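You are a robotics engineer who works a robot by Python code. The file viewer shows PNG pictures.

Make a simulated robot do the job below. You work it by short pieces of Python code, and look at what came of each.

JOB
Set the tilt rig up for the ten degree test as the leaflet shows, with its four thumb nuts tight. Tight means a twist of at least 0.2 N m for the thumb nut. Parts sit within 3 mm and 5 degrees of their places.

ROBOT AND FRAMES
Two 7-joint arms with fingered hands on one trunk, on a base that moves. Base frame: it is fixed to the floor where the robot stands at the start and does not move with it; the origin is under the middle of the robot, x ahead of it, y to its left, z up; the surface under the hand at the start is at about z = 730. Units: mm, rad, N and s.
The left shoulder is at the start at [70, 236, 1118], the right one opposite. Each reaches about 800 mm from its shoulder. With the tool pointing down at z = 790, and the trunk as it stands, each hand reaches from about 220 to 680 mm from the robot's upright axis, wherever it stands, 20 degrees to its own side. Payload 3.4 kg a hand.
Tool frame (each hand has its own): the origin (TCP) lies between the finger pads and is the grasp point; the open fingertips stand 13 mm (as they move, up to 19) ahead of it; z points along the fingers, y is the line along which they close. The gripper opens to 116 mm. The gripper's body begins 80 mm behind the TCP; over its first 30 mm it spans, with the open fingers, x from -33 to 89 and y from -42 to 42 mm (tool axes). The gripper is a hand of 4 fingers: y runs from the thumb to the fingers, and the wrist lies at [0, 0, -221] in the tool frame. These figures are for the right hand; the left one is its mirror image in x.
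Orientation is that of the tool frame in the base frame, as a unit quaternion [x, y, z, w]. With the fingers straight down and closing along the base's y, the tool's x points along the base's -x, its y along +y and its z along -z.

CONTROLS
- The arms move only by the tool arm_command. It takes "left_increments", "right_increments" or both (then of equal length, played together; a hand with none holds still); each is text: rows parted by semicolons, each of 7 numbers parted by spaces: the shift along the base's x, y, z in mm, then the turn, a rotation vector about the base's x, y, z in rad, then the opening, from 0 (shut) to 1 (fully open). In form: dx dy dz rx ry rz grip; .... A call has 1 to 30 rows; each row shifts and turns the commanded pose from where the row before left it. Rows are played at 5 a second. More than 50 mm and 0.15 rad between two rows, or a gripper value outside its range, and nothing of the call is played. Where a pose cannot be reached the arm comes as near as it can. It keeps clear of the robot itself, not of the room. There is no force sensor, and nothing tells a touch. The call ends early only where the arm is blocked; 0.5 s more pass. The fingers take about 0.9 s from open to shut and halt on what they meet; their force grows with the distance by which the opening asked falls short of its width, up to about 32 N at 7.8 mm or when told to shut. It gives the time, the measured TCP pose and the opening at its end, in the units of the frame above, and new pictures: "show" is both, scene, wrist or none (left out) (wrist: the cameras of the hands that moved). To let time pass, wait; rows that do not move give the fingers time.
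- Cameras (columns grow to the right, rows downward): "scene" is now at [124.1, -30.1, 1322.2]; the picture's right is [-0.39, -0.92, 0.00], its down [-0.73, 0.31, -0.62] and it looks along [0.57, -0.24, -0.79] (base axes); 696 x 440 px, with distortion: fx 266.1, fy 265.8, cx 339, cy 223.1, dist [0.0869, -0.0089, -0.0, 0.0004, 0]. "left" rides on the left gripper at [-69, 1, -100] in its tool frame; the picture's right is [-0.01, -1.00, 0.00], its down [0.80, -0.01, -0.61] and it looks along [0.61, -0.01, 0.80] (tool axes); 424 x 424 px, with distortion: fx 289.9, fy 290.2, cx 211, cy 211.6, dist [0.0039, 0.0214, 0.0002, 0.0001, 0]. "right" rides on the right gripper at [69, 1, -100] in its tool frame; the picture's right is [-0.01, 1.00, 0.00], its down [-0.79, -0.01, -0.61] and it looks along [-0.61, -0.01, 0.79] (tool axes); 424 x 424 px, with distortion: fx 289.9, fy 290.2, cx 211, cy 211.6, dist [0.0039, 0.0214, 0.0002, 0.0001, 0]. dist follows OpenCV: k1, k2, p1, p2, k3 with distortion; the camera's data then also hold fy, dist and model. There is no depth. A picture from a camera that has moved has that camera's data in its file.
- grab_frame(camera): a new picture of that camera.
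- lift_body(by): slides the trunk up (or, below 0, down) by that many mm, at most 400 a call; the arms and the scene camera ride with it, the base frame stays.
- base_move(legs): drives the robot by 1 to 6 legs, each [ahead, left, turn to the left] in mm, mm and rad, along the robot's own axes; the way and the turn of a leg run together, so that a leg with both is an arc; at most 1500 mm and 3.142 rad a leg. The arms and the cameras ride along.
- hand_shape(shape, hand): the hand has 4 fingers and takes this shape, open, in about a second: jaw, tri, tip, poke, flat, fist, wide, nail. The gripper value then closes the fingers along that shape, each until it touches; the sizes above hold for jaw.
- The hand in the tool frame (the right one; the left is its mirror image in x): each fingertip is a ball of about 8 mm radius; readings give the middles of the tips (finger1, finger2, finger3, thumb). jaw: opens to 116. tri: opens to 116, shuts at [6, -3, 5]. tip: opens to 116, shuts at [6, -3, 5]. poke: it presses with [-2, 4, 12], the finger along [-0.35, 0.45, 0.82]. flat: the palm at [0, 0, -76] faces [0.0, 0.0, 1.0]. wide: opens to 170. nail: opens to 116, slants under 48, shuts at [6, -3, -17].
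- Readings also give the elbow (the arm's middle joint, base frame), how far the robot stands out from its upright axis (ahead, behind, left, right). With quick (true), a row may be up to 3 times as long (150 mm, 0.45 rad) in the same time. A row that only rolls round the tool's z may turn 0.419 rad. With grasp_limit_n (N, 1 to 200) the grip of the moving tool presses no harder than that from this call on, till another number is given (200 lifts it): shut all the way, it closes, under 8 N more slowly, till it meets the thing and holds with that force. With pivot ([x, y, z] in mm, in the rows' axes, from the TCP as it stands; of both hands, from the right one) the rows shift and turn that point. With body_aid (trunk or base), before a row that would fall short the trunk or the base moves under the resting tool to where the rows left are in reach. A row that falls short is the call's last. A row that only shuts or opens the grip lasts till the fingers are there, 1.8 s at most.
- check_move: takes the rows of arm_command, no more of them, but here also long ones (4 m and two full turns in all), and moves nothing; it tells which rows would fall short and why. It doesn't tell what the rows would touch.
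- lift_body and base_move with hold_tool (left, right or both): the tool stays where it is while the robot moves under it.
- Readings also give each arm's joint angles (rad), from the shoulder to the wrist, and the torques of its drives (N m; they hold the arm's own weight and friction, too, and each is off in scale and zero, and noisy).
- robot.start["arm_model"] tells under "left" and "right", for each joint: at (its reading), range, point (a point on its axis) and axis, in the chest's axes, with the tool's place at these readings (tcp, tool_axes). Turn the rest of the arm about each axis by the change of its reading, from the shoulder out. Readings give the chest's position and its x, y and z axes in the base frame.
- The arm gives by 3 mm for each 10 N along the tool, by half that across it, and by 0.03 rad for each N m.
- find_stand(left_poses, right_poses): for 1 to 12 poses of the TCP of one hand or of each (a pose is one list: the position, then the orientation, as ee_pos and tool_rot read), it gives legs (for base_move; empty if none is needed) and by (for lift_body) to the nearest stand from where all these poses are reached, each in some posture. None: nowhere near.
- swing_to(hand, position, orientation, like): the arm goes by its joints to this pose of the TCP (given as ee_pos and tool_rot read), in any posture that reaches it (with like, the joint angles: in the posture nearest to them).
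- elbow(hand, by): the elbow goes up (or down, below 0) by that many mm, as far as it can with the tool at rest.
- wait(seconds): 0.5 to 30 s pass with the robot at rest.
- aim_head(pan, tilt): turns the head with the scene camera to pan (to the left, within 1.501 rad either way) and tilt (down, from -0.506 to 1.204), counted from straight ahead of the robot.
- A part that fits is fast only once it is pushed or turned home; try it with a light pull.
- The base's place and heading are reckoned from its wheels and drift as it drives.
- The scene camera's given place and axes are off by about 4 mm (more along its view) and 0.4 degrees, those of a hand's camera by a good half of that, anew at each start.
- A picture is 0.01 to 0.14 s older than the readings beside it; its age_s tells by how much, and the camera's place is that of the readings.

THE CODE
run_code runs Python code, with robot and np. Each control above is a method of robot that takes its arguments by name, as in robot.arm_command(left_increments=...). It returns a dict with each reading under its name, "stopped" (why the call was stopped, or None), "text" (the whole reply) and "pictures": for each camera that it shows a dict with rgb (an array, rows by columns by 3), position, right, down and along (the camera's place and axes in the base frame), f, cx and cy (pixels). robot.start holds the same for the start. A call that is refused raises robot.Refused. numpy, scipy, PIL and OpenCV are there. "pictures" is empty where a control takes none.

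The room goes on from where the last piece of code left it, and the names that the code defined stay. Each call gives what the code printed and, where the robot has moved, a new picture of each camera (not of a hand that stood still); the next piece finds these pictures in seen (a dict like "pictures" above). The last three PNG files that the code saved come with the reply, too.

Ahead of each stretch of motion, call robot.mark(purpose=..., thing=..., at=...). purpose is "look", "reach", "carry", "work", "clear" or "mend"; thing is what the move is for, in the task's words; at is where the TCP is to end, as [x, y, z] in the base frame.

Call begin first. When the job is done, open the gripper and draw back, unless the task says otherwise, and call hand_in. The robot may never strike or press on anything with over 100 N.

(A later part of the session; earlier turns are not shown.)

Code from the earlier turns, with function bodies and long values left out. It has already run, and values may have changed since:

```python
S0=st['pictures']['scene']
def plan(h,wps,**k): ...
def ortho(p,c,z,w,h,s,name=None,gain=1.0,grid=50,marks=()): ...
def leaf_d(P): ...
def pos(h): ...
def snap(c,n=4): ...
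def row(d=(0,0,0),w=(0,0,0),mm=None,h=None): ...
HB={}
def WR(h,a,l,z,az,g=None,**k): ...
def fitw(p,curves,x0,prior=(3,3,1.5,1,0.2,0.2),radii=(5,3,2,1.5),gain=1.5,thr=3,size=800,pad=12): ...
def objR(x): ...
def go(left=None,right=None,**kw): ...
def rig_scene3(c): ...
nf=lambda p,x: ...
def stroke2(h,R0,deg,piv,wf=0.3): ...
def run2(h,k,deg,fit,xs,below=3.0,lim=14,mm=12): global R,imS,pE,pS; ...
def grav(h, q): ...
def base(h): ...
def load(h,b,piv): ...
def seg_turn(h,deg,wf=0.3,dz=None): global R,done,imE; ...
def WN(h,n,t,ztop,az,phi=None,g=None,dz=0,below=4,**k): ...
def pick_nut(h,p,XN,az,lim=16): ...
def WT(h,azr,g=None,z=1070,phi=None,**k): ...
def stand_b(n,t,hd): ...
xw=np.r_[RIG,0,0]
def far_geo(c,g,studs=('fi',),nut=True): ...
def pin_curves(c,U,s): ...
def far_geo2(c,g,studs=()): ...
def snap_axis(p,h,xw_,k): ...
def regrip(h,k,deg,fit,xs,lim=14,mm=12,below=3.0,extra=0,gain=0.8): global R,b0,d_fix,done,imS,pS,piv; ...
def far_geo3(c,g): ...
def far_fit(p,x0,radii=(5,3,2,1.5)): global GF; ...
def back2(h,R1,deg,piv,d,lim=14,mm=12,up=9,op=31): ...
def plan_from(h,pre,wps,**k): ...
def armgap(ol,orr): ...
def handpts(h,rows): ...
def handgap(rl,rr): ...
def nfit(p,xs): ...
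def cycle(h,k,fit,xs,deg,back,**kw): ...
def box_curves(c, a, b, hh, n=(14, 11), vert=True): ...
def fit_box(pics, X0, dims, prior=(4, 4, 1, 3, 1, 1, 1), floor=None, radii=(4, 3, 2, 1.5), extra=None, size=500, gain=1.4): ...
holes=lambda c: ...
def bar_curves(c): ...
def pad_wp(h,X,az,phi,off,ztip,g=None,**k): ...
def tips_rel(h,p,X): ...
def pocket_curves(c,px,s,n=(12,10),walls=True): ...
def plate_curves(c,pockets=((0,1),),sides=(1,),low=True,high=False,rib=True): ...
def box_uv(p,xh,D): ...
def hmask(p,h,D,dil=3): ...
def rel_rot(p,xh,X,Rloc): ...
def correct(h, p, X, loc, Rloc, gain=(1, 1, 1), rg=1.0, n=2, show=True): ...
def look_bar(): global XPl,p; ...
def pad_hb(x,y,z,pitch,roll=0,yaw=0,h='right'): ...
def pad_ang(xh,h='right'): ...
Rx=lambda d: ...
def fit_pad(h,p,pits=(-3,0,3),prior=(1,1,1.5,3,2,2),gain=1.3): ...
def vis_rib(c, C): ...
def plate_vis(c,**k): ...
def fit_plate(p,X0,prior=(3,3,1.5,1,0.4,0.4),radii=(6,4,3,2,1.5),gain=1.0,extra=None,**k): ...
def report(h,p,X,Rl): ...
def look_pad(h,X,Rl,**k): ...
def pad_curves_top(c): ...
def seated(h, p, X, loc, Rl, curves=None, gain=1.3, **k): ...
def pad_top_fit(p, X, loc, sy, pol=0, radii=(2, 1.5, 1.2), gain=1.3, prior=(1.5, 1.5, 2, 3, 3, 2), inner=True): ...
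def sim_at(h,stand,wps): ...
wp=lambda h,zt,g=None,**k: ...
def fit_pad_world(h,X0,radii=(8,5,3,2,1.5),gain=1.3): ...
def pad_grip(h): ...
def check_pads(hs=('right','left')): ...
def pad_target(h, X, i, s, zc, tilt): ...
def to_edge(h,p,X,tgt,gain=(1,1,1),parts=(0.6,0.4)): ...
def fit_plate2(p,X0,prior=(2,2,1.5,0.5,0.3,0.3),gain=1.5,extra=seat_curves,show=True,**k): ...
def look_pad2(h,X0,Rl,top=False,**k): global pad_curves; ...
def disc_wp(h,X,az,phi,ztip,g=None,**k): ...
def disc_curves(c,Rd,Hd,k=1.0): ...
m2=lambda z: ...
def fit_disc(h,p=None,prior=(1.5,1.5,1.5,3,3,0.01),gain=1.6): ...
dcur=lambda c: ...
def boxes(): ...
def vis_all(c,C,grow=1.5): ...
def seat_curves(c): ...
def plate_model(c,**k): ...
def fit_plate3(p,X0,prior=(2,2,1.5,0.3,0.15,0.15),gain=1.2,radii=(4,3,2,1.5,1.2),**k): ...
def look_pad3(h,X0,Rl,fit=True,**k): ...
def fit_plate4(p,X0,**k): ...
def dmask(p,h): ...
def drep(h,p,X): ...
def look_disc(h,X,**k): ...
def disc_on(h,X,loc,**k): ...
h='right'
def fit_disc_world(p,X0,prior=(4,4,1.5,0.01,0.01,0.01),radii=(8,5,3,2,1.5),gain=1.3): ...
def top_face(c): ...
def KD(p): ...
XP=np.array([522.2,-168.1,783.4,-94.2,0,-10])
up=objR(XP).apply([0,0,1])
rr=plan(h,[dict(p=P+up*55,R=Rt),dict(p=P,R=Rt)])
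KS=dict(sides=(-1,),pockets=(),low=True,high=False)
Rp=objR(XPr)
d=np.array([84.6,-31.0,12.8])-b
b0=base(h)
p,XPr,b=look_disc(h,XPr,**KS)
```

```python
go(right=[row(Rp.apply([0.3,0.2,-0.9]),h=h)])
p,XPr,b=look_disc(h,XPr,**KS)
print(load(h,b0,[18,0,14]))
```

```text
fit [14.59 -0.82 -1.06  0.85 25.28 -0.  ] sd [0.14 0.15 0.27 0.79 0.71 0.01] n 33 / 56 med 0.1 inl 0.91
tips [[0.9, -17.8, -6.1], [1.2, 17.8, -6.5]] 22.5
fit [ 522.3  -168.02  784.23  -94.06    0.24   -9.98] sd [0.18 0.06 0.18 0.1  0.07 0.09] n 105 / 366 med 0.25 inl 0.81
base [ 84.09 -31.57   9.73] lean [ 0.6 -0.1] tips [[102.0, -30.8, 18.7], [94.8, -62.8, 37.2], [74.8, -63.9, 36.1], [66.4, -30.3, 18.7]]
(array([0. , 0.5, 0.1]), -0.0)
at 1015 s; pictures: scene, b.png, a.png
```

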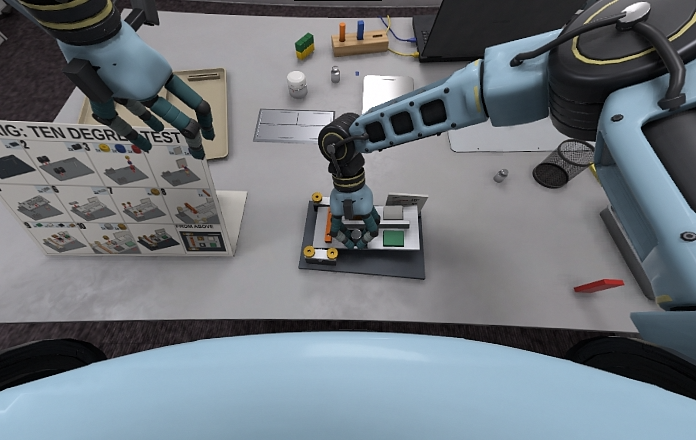

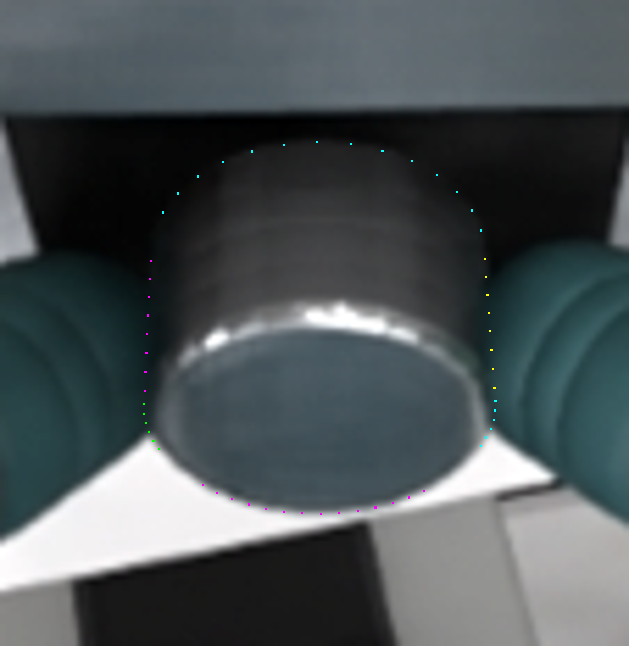

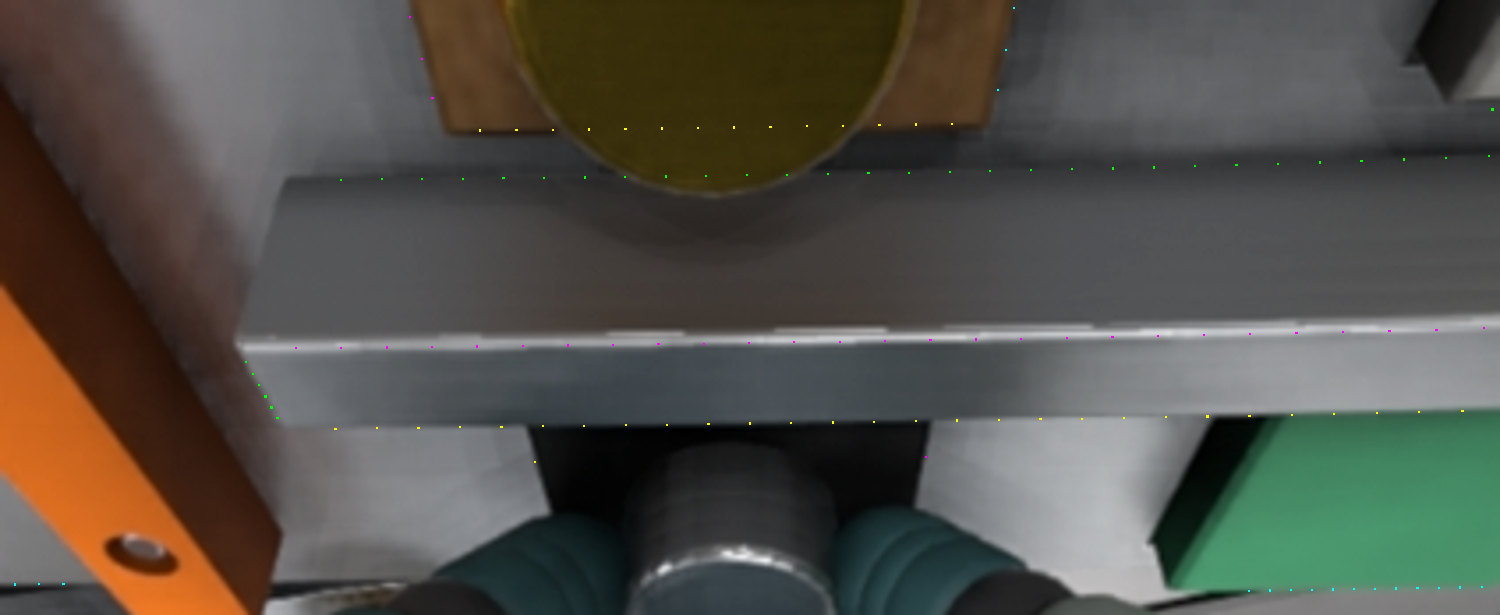

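```python
robot.mark(purpose='clear',thing='silver disc',at=list(np.round(pos(h)+up*34,1)))
go(right=[row(Rp.apply([0,0,-0.3]),mm=22,h=h),row(up*0.5,mm=32,h=h),row(up*1.5,mm=38,h=h),row(up*8,mm=40,h=h),row(up*16,mm=40,h=h),row(up*8,mm=40,h=h)])
p,XPr,z=disc_on(h,XPr,np.array([84.5,-31.1,25.0]),**KS)
print(z)
```

```text
fit [ 522.3  -167.94  784.15  -94.2    -0.14   -9.96] sd [0.15 0.05 0.2  0.06 0.08 0.07] n 132 / 366 med 0.24 inl 0.74
fit [ 83.99 -31.96  24.76] sd [0.05 0.23 0.24] n 53 / 56 med 0.17 inl 0.89
[ 83.99 -31.96  24.76]
at 1017 s; pictures: scene, right, a.png, b.png
```

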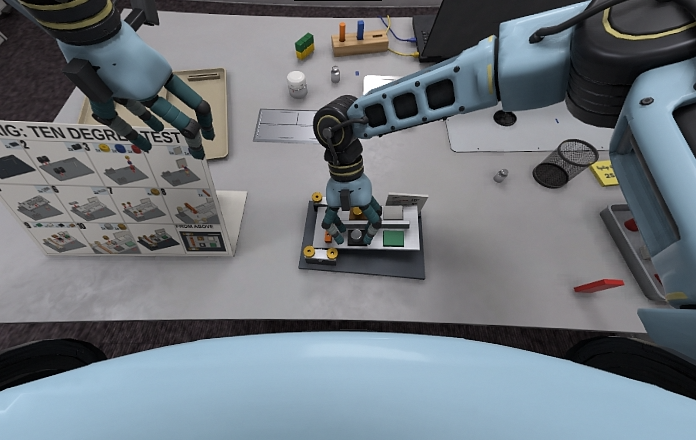

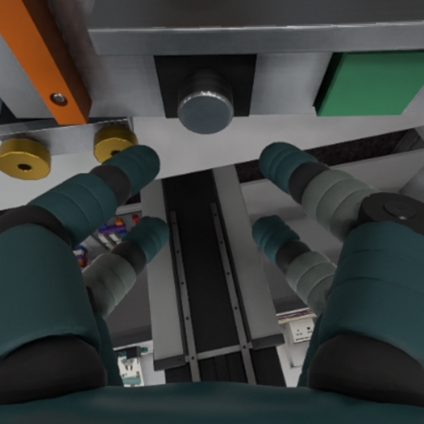

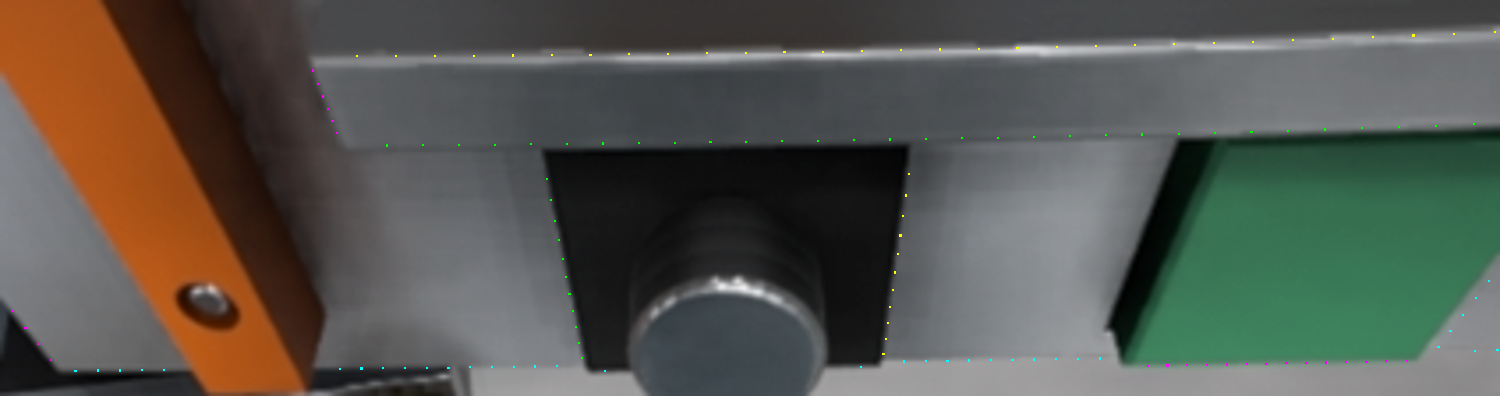

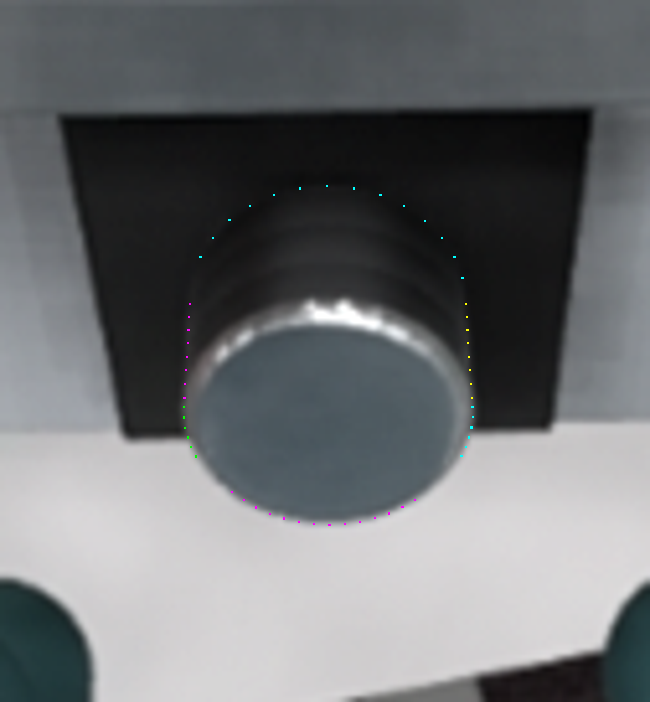

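```python
rows=plan('right',[dict(p=pos('right')+[0,0,35]),WR('right',400,-200,1070,0,60)])
print(len(rows), pos('right'))
robot.mark(purpose='clear',thing='tilt rig',at=[float(v) for v in np.round(pos('right')+np.sum(np.array(rows)[:,:3],0),1)])
go(right=rows)
print(pos('right'))
ps=snap('scene',8); ortho(ps,(515,-265),800,400,280,2.5,'a.png',1.1,0)
print(fitw(ps,rig_scene3,xw))
```

```text
8 [  49.39 -239.4   860.17]
[   9.3 -415.8 1070.5]
fit [ 515.08 -265.16  742.68  -94.25   -0.02   -0.01] sd [0.28 0.22 0.7  0.13 0.2  0.2 ] n 100 / 100 med 0.1 inl 1.0
(array([ 515.08, -265.16,  742.68,  -94.25,   -0.02,   -0.01]), <PIL.Image.Image image mode=RGB size=798x428 at 0x7F258D6814F0>)
at 1020 s; pictures: scene, right, a.png
```

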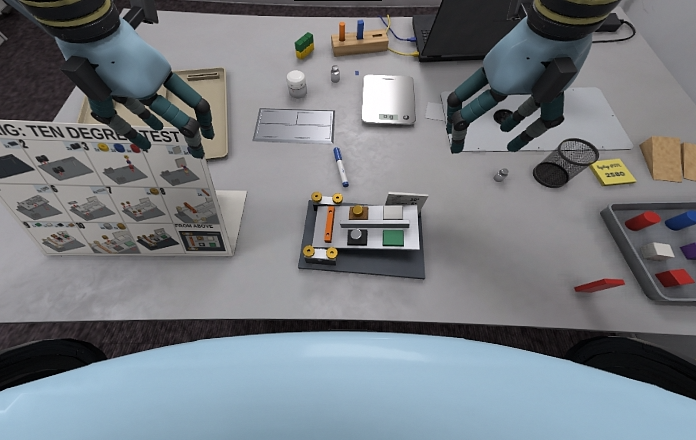

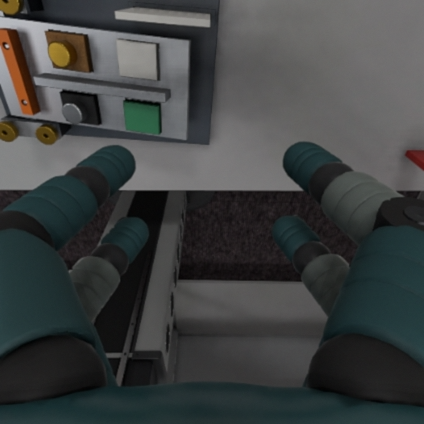

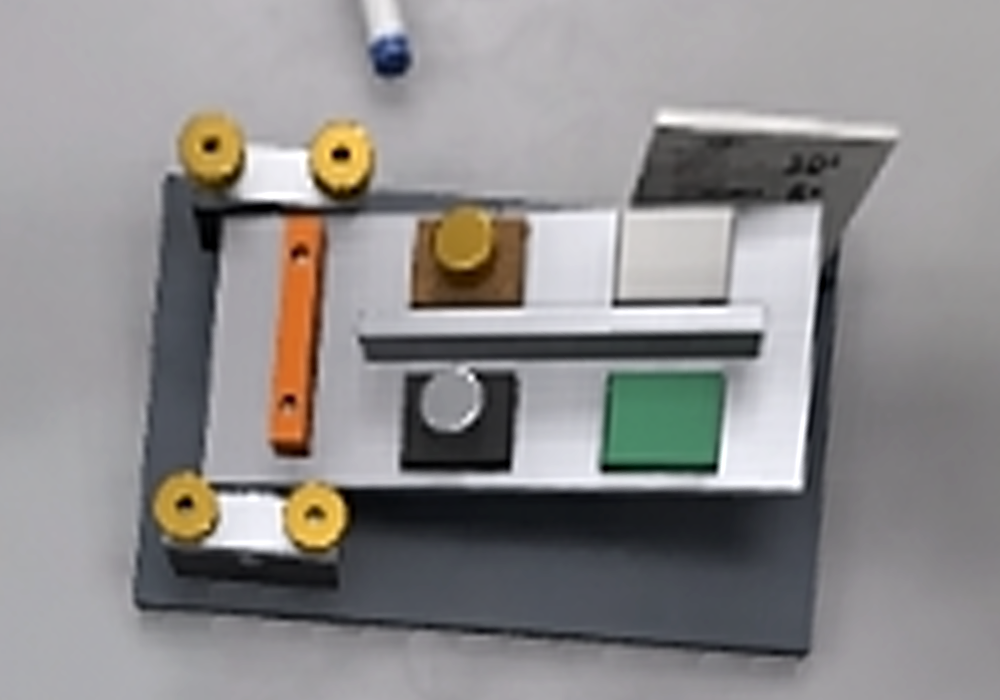

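```python
import inspect,os,glob
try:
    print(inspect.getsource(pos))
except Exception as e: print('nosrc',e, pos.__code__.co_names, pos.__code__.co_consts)
print(pos('right'),pos('left'))
print(ps['position'] if isinstance(ps,dict) else type(ps))
print(sorted(glob.glob('*.png')))
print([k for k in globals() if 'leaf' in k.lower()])
r=robot.grab_frame(camera='scene')
print(r['text'][:2500])
```

```text
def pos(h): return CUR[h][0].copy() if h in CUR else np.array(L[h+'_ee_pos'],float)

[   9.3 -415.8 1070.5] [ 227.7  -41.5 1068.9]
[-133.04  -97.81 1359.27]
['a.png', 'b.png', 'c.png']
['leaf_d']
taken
at 1020 s; pictures: none, as the robot has not moved
```

```python
import cv2
from PIL import Image
print(type(leaf_d), getattr(leaf_d,'shape',None) if not isinstance(leaf_d,dict) else leaf_d.keys())
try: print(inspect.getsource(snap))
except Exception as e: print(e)
ps=snap('scene',16)
im=np.asarray(ps['rgb']).astype(np.float32)
def enl(im,x0,y0,x1,y1,s):
    return Image.fromarray(np.clip(cv2.resize(im[y0:y1,x0:x1],None,fx=s,fy=s,interpolation=cv2.INTER_CUBIC),0,255).astype(np.uint8))
enl(im,0,115,250,262,6).save('a.png')
enl(im,290,180,440,285,8).save('b.png')
pr=snap('right',8)
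enl(np.asarray(pr['rgb']).astype(np.float32)*1.4,0,0,240,160,5).save('c.png')
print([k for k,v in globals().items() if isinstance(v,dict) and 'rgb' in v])
```

```text
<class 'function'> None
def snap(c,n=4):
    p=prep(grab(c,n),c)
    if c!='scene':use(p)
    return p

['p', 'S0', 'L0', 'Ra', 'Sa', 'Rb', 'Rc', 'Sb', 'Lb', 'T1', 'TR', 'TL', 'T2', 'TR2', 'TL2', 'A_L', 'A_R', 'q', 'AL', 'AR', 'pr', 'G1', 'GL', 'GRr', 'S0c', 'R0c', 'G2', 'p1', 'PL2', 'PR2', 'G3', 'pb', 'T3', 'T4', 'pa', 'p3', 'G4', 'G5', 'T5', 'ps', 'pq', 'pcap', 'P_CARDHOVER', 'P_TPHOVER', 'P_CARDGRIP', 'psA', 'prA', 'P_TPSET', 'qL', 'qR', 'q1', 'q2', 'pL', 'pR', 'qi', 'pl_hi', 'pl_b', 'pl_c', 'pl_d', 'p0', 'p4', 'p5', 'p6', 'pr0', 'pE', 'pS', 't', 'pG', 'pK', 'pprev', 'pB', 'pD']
at 1020 s; pictures: a.png, b.png, c.png
```

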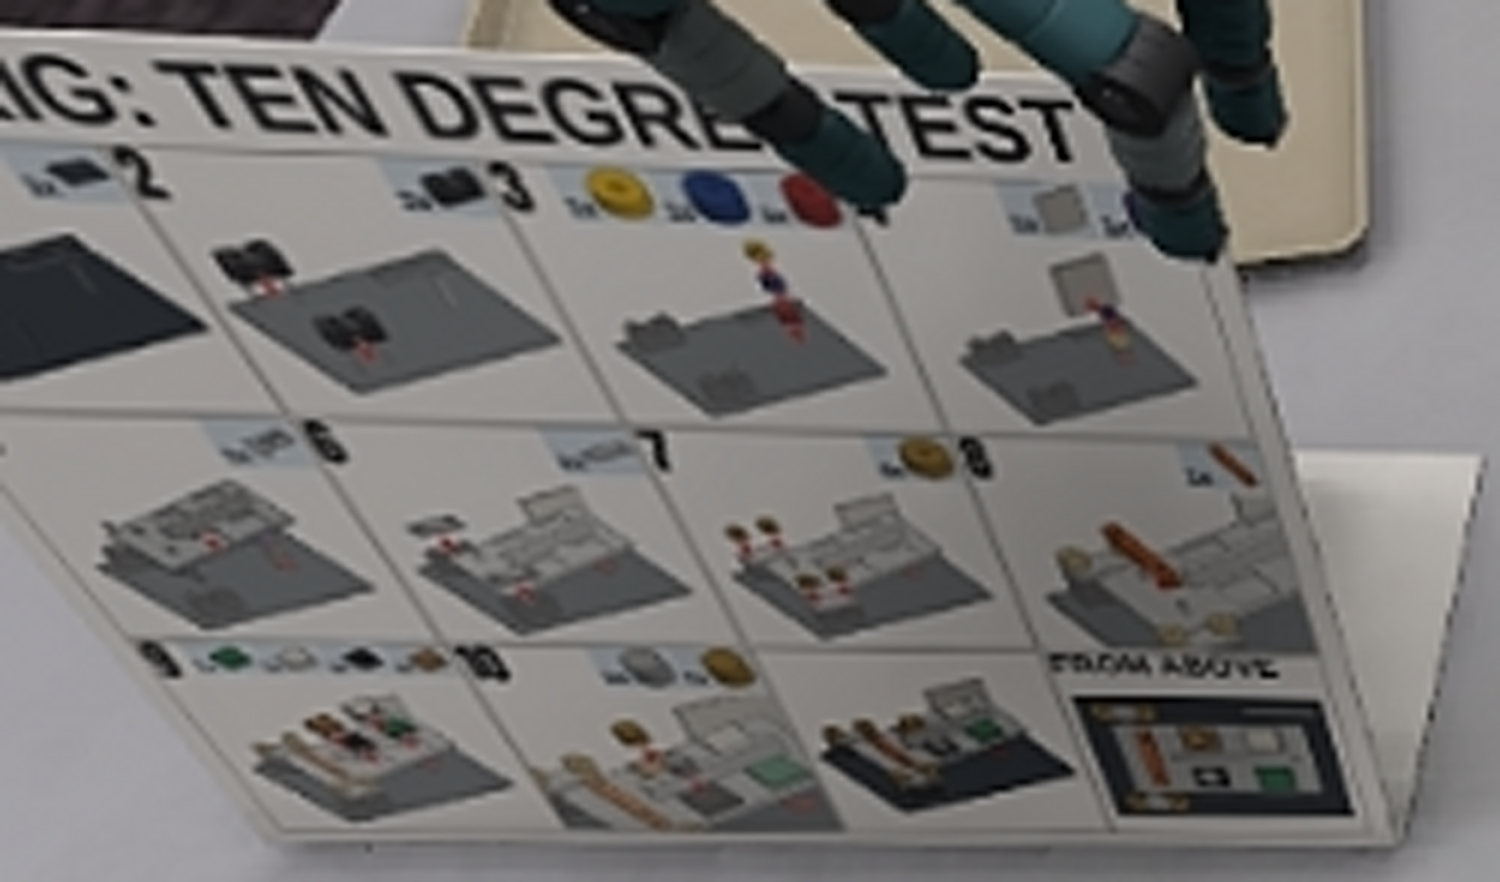

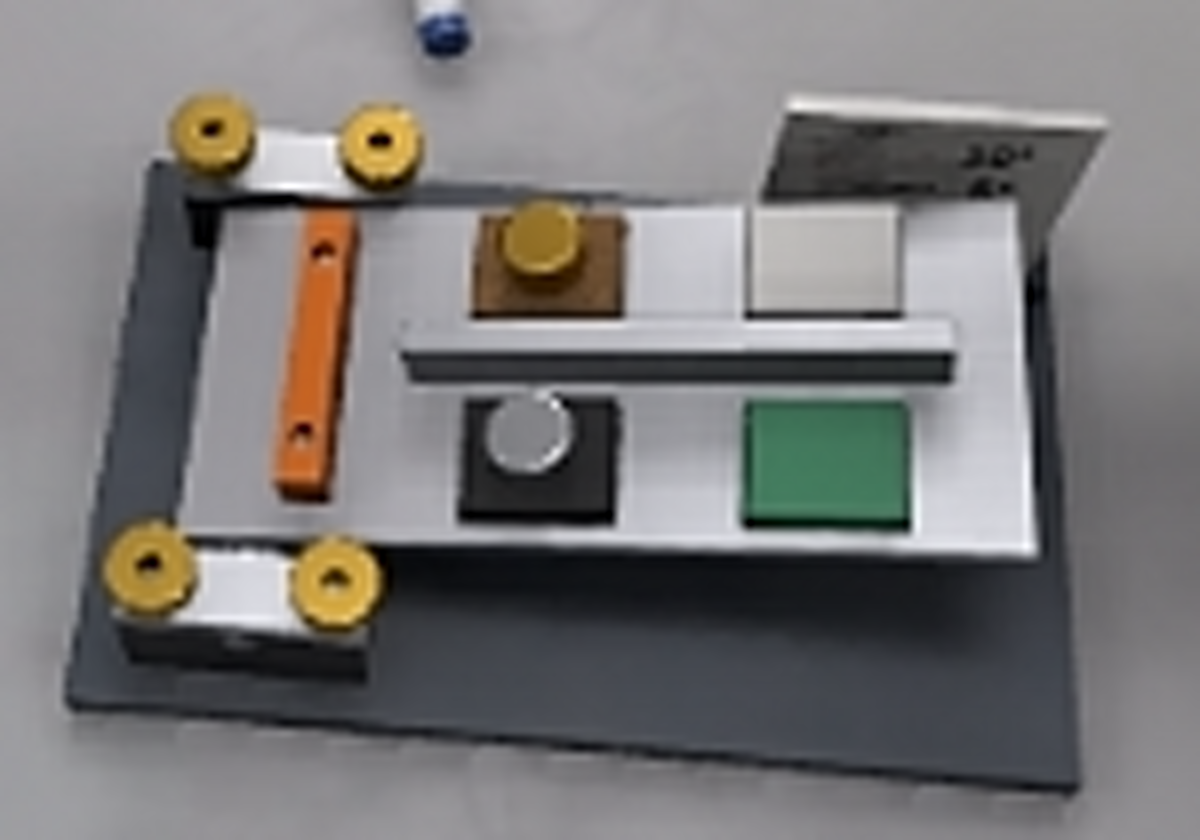

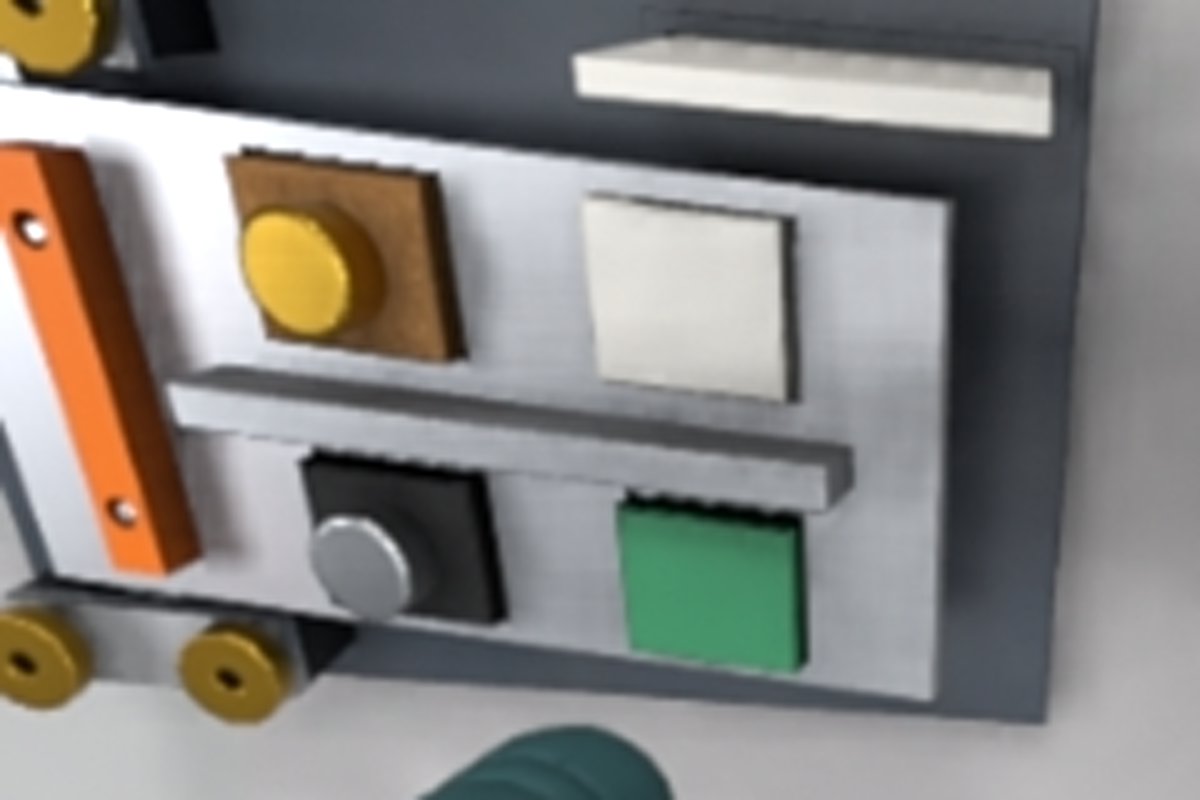

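```python
a0=np.asarray(pr['rgb']).astype(np.float32)
robot.wait(seconds=3)
pr2=snap('right',8); a1=np.asarray(pr2['rgb']).astype(np.float32)
for nm,(x0,y0,x1,y1) in dict(brass=(42,35,82,75),silver=(56,96,92,130),green=(120,95,165,138)).items():
    g0=a0[y0:y1,x0:x1].mean(2); g1=a1[y0:y1,x0:x1].mean(2)
    print(nm,cv2.phaseCorrelate(g0.astype(np.float64),g1.astype(np.float64)))
Image.fromarray(np.clip(np.asarray(S0['rgb']),0,255).astype(np.uint8)).resize((1392,880),Image.BICUBIC).save('a.png')
Image.fromarray(np.clip(np.asarray(ps['rgb']),0,255).astype(np.uint8)).resize((1392,880),Image.BICUBIC).save('b.png')
```

```text
brass ((0.21063391575367163, -0.05249462600552235), 1.039281244550904)
silver ((0.0030138596353523894, -0.032268982625499376), 0.9943123070655626)
green ((0.6958171409302274, 0.415583833026826), 0.9966992119844282)
at 1023 s; pictures: scene, a.png, b.png
```

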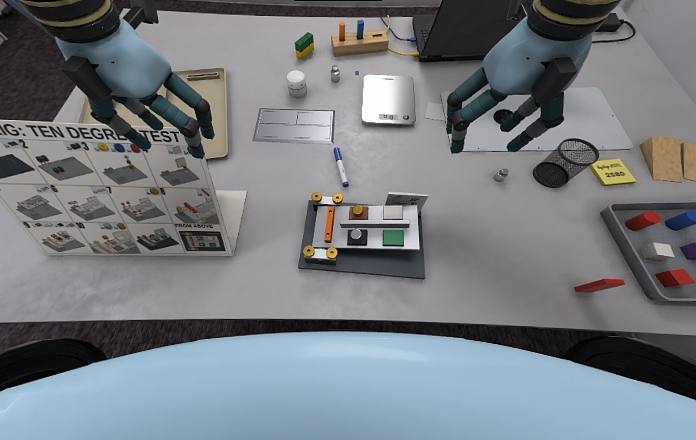

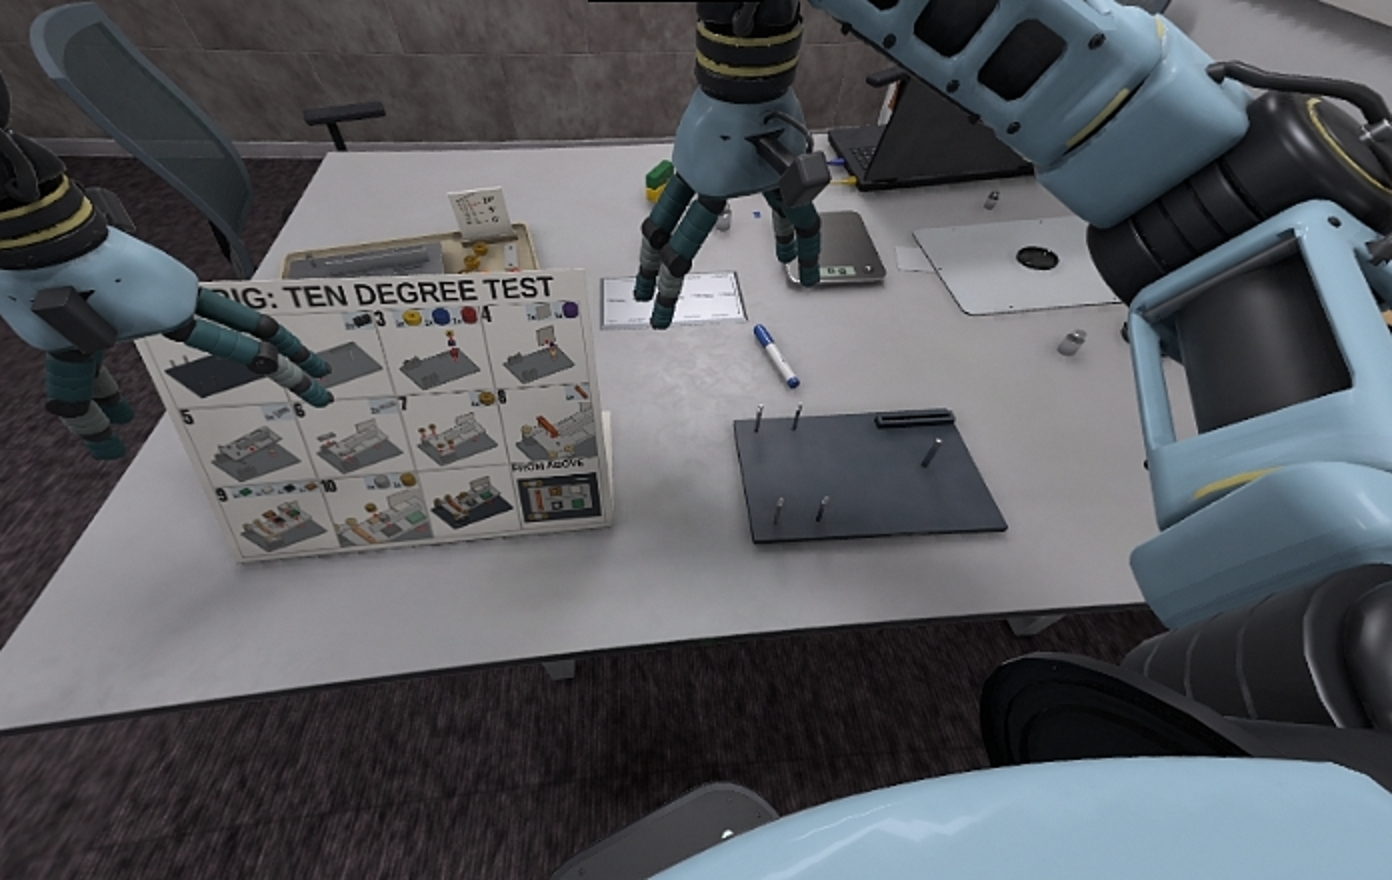

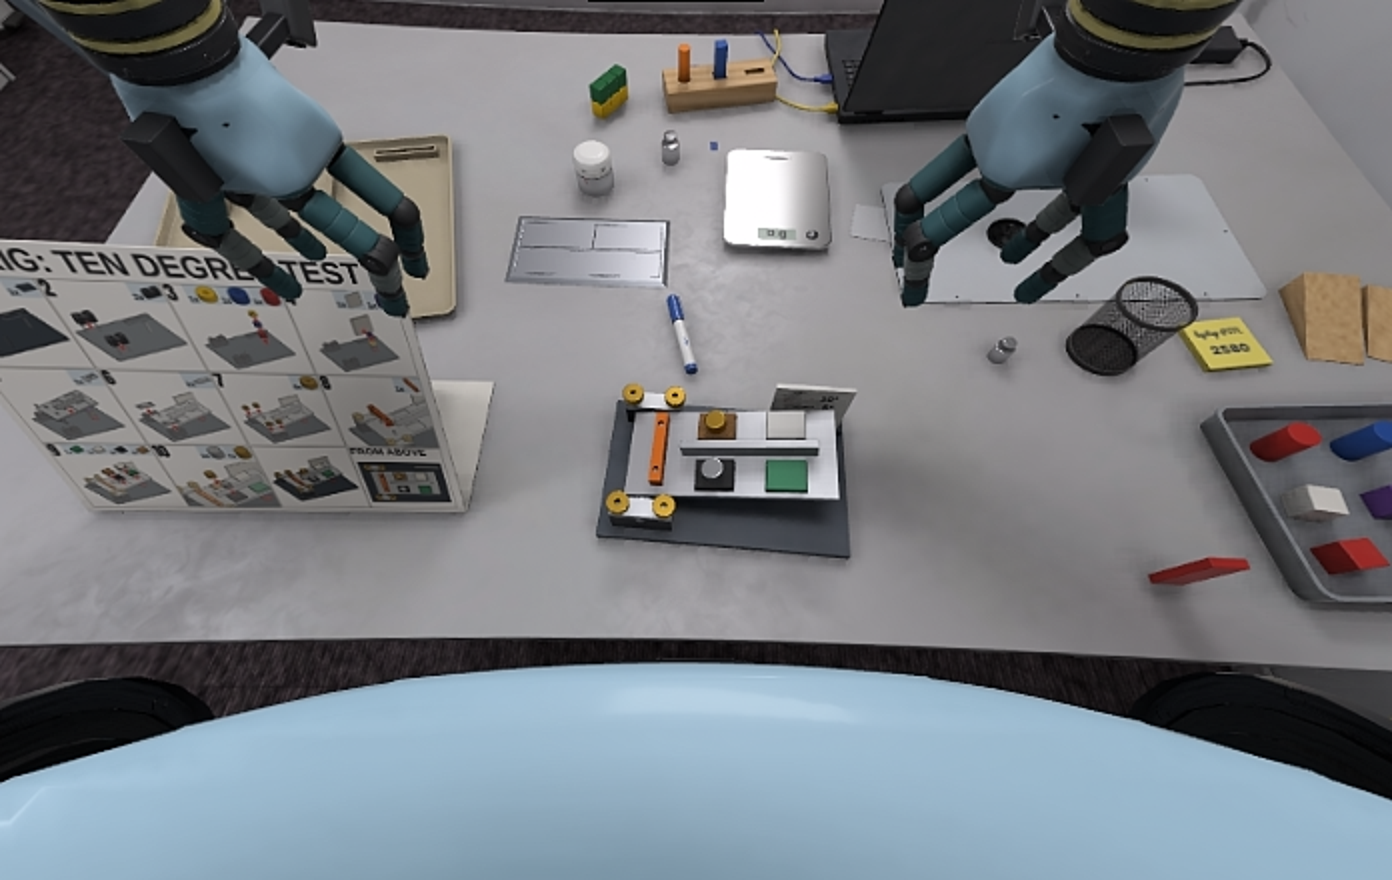

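Request:
hand_in()

```text
Handed in.
```

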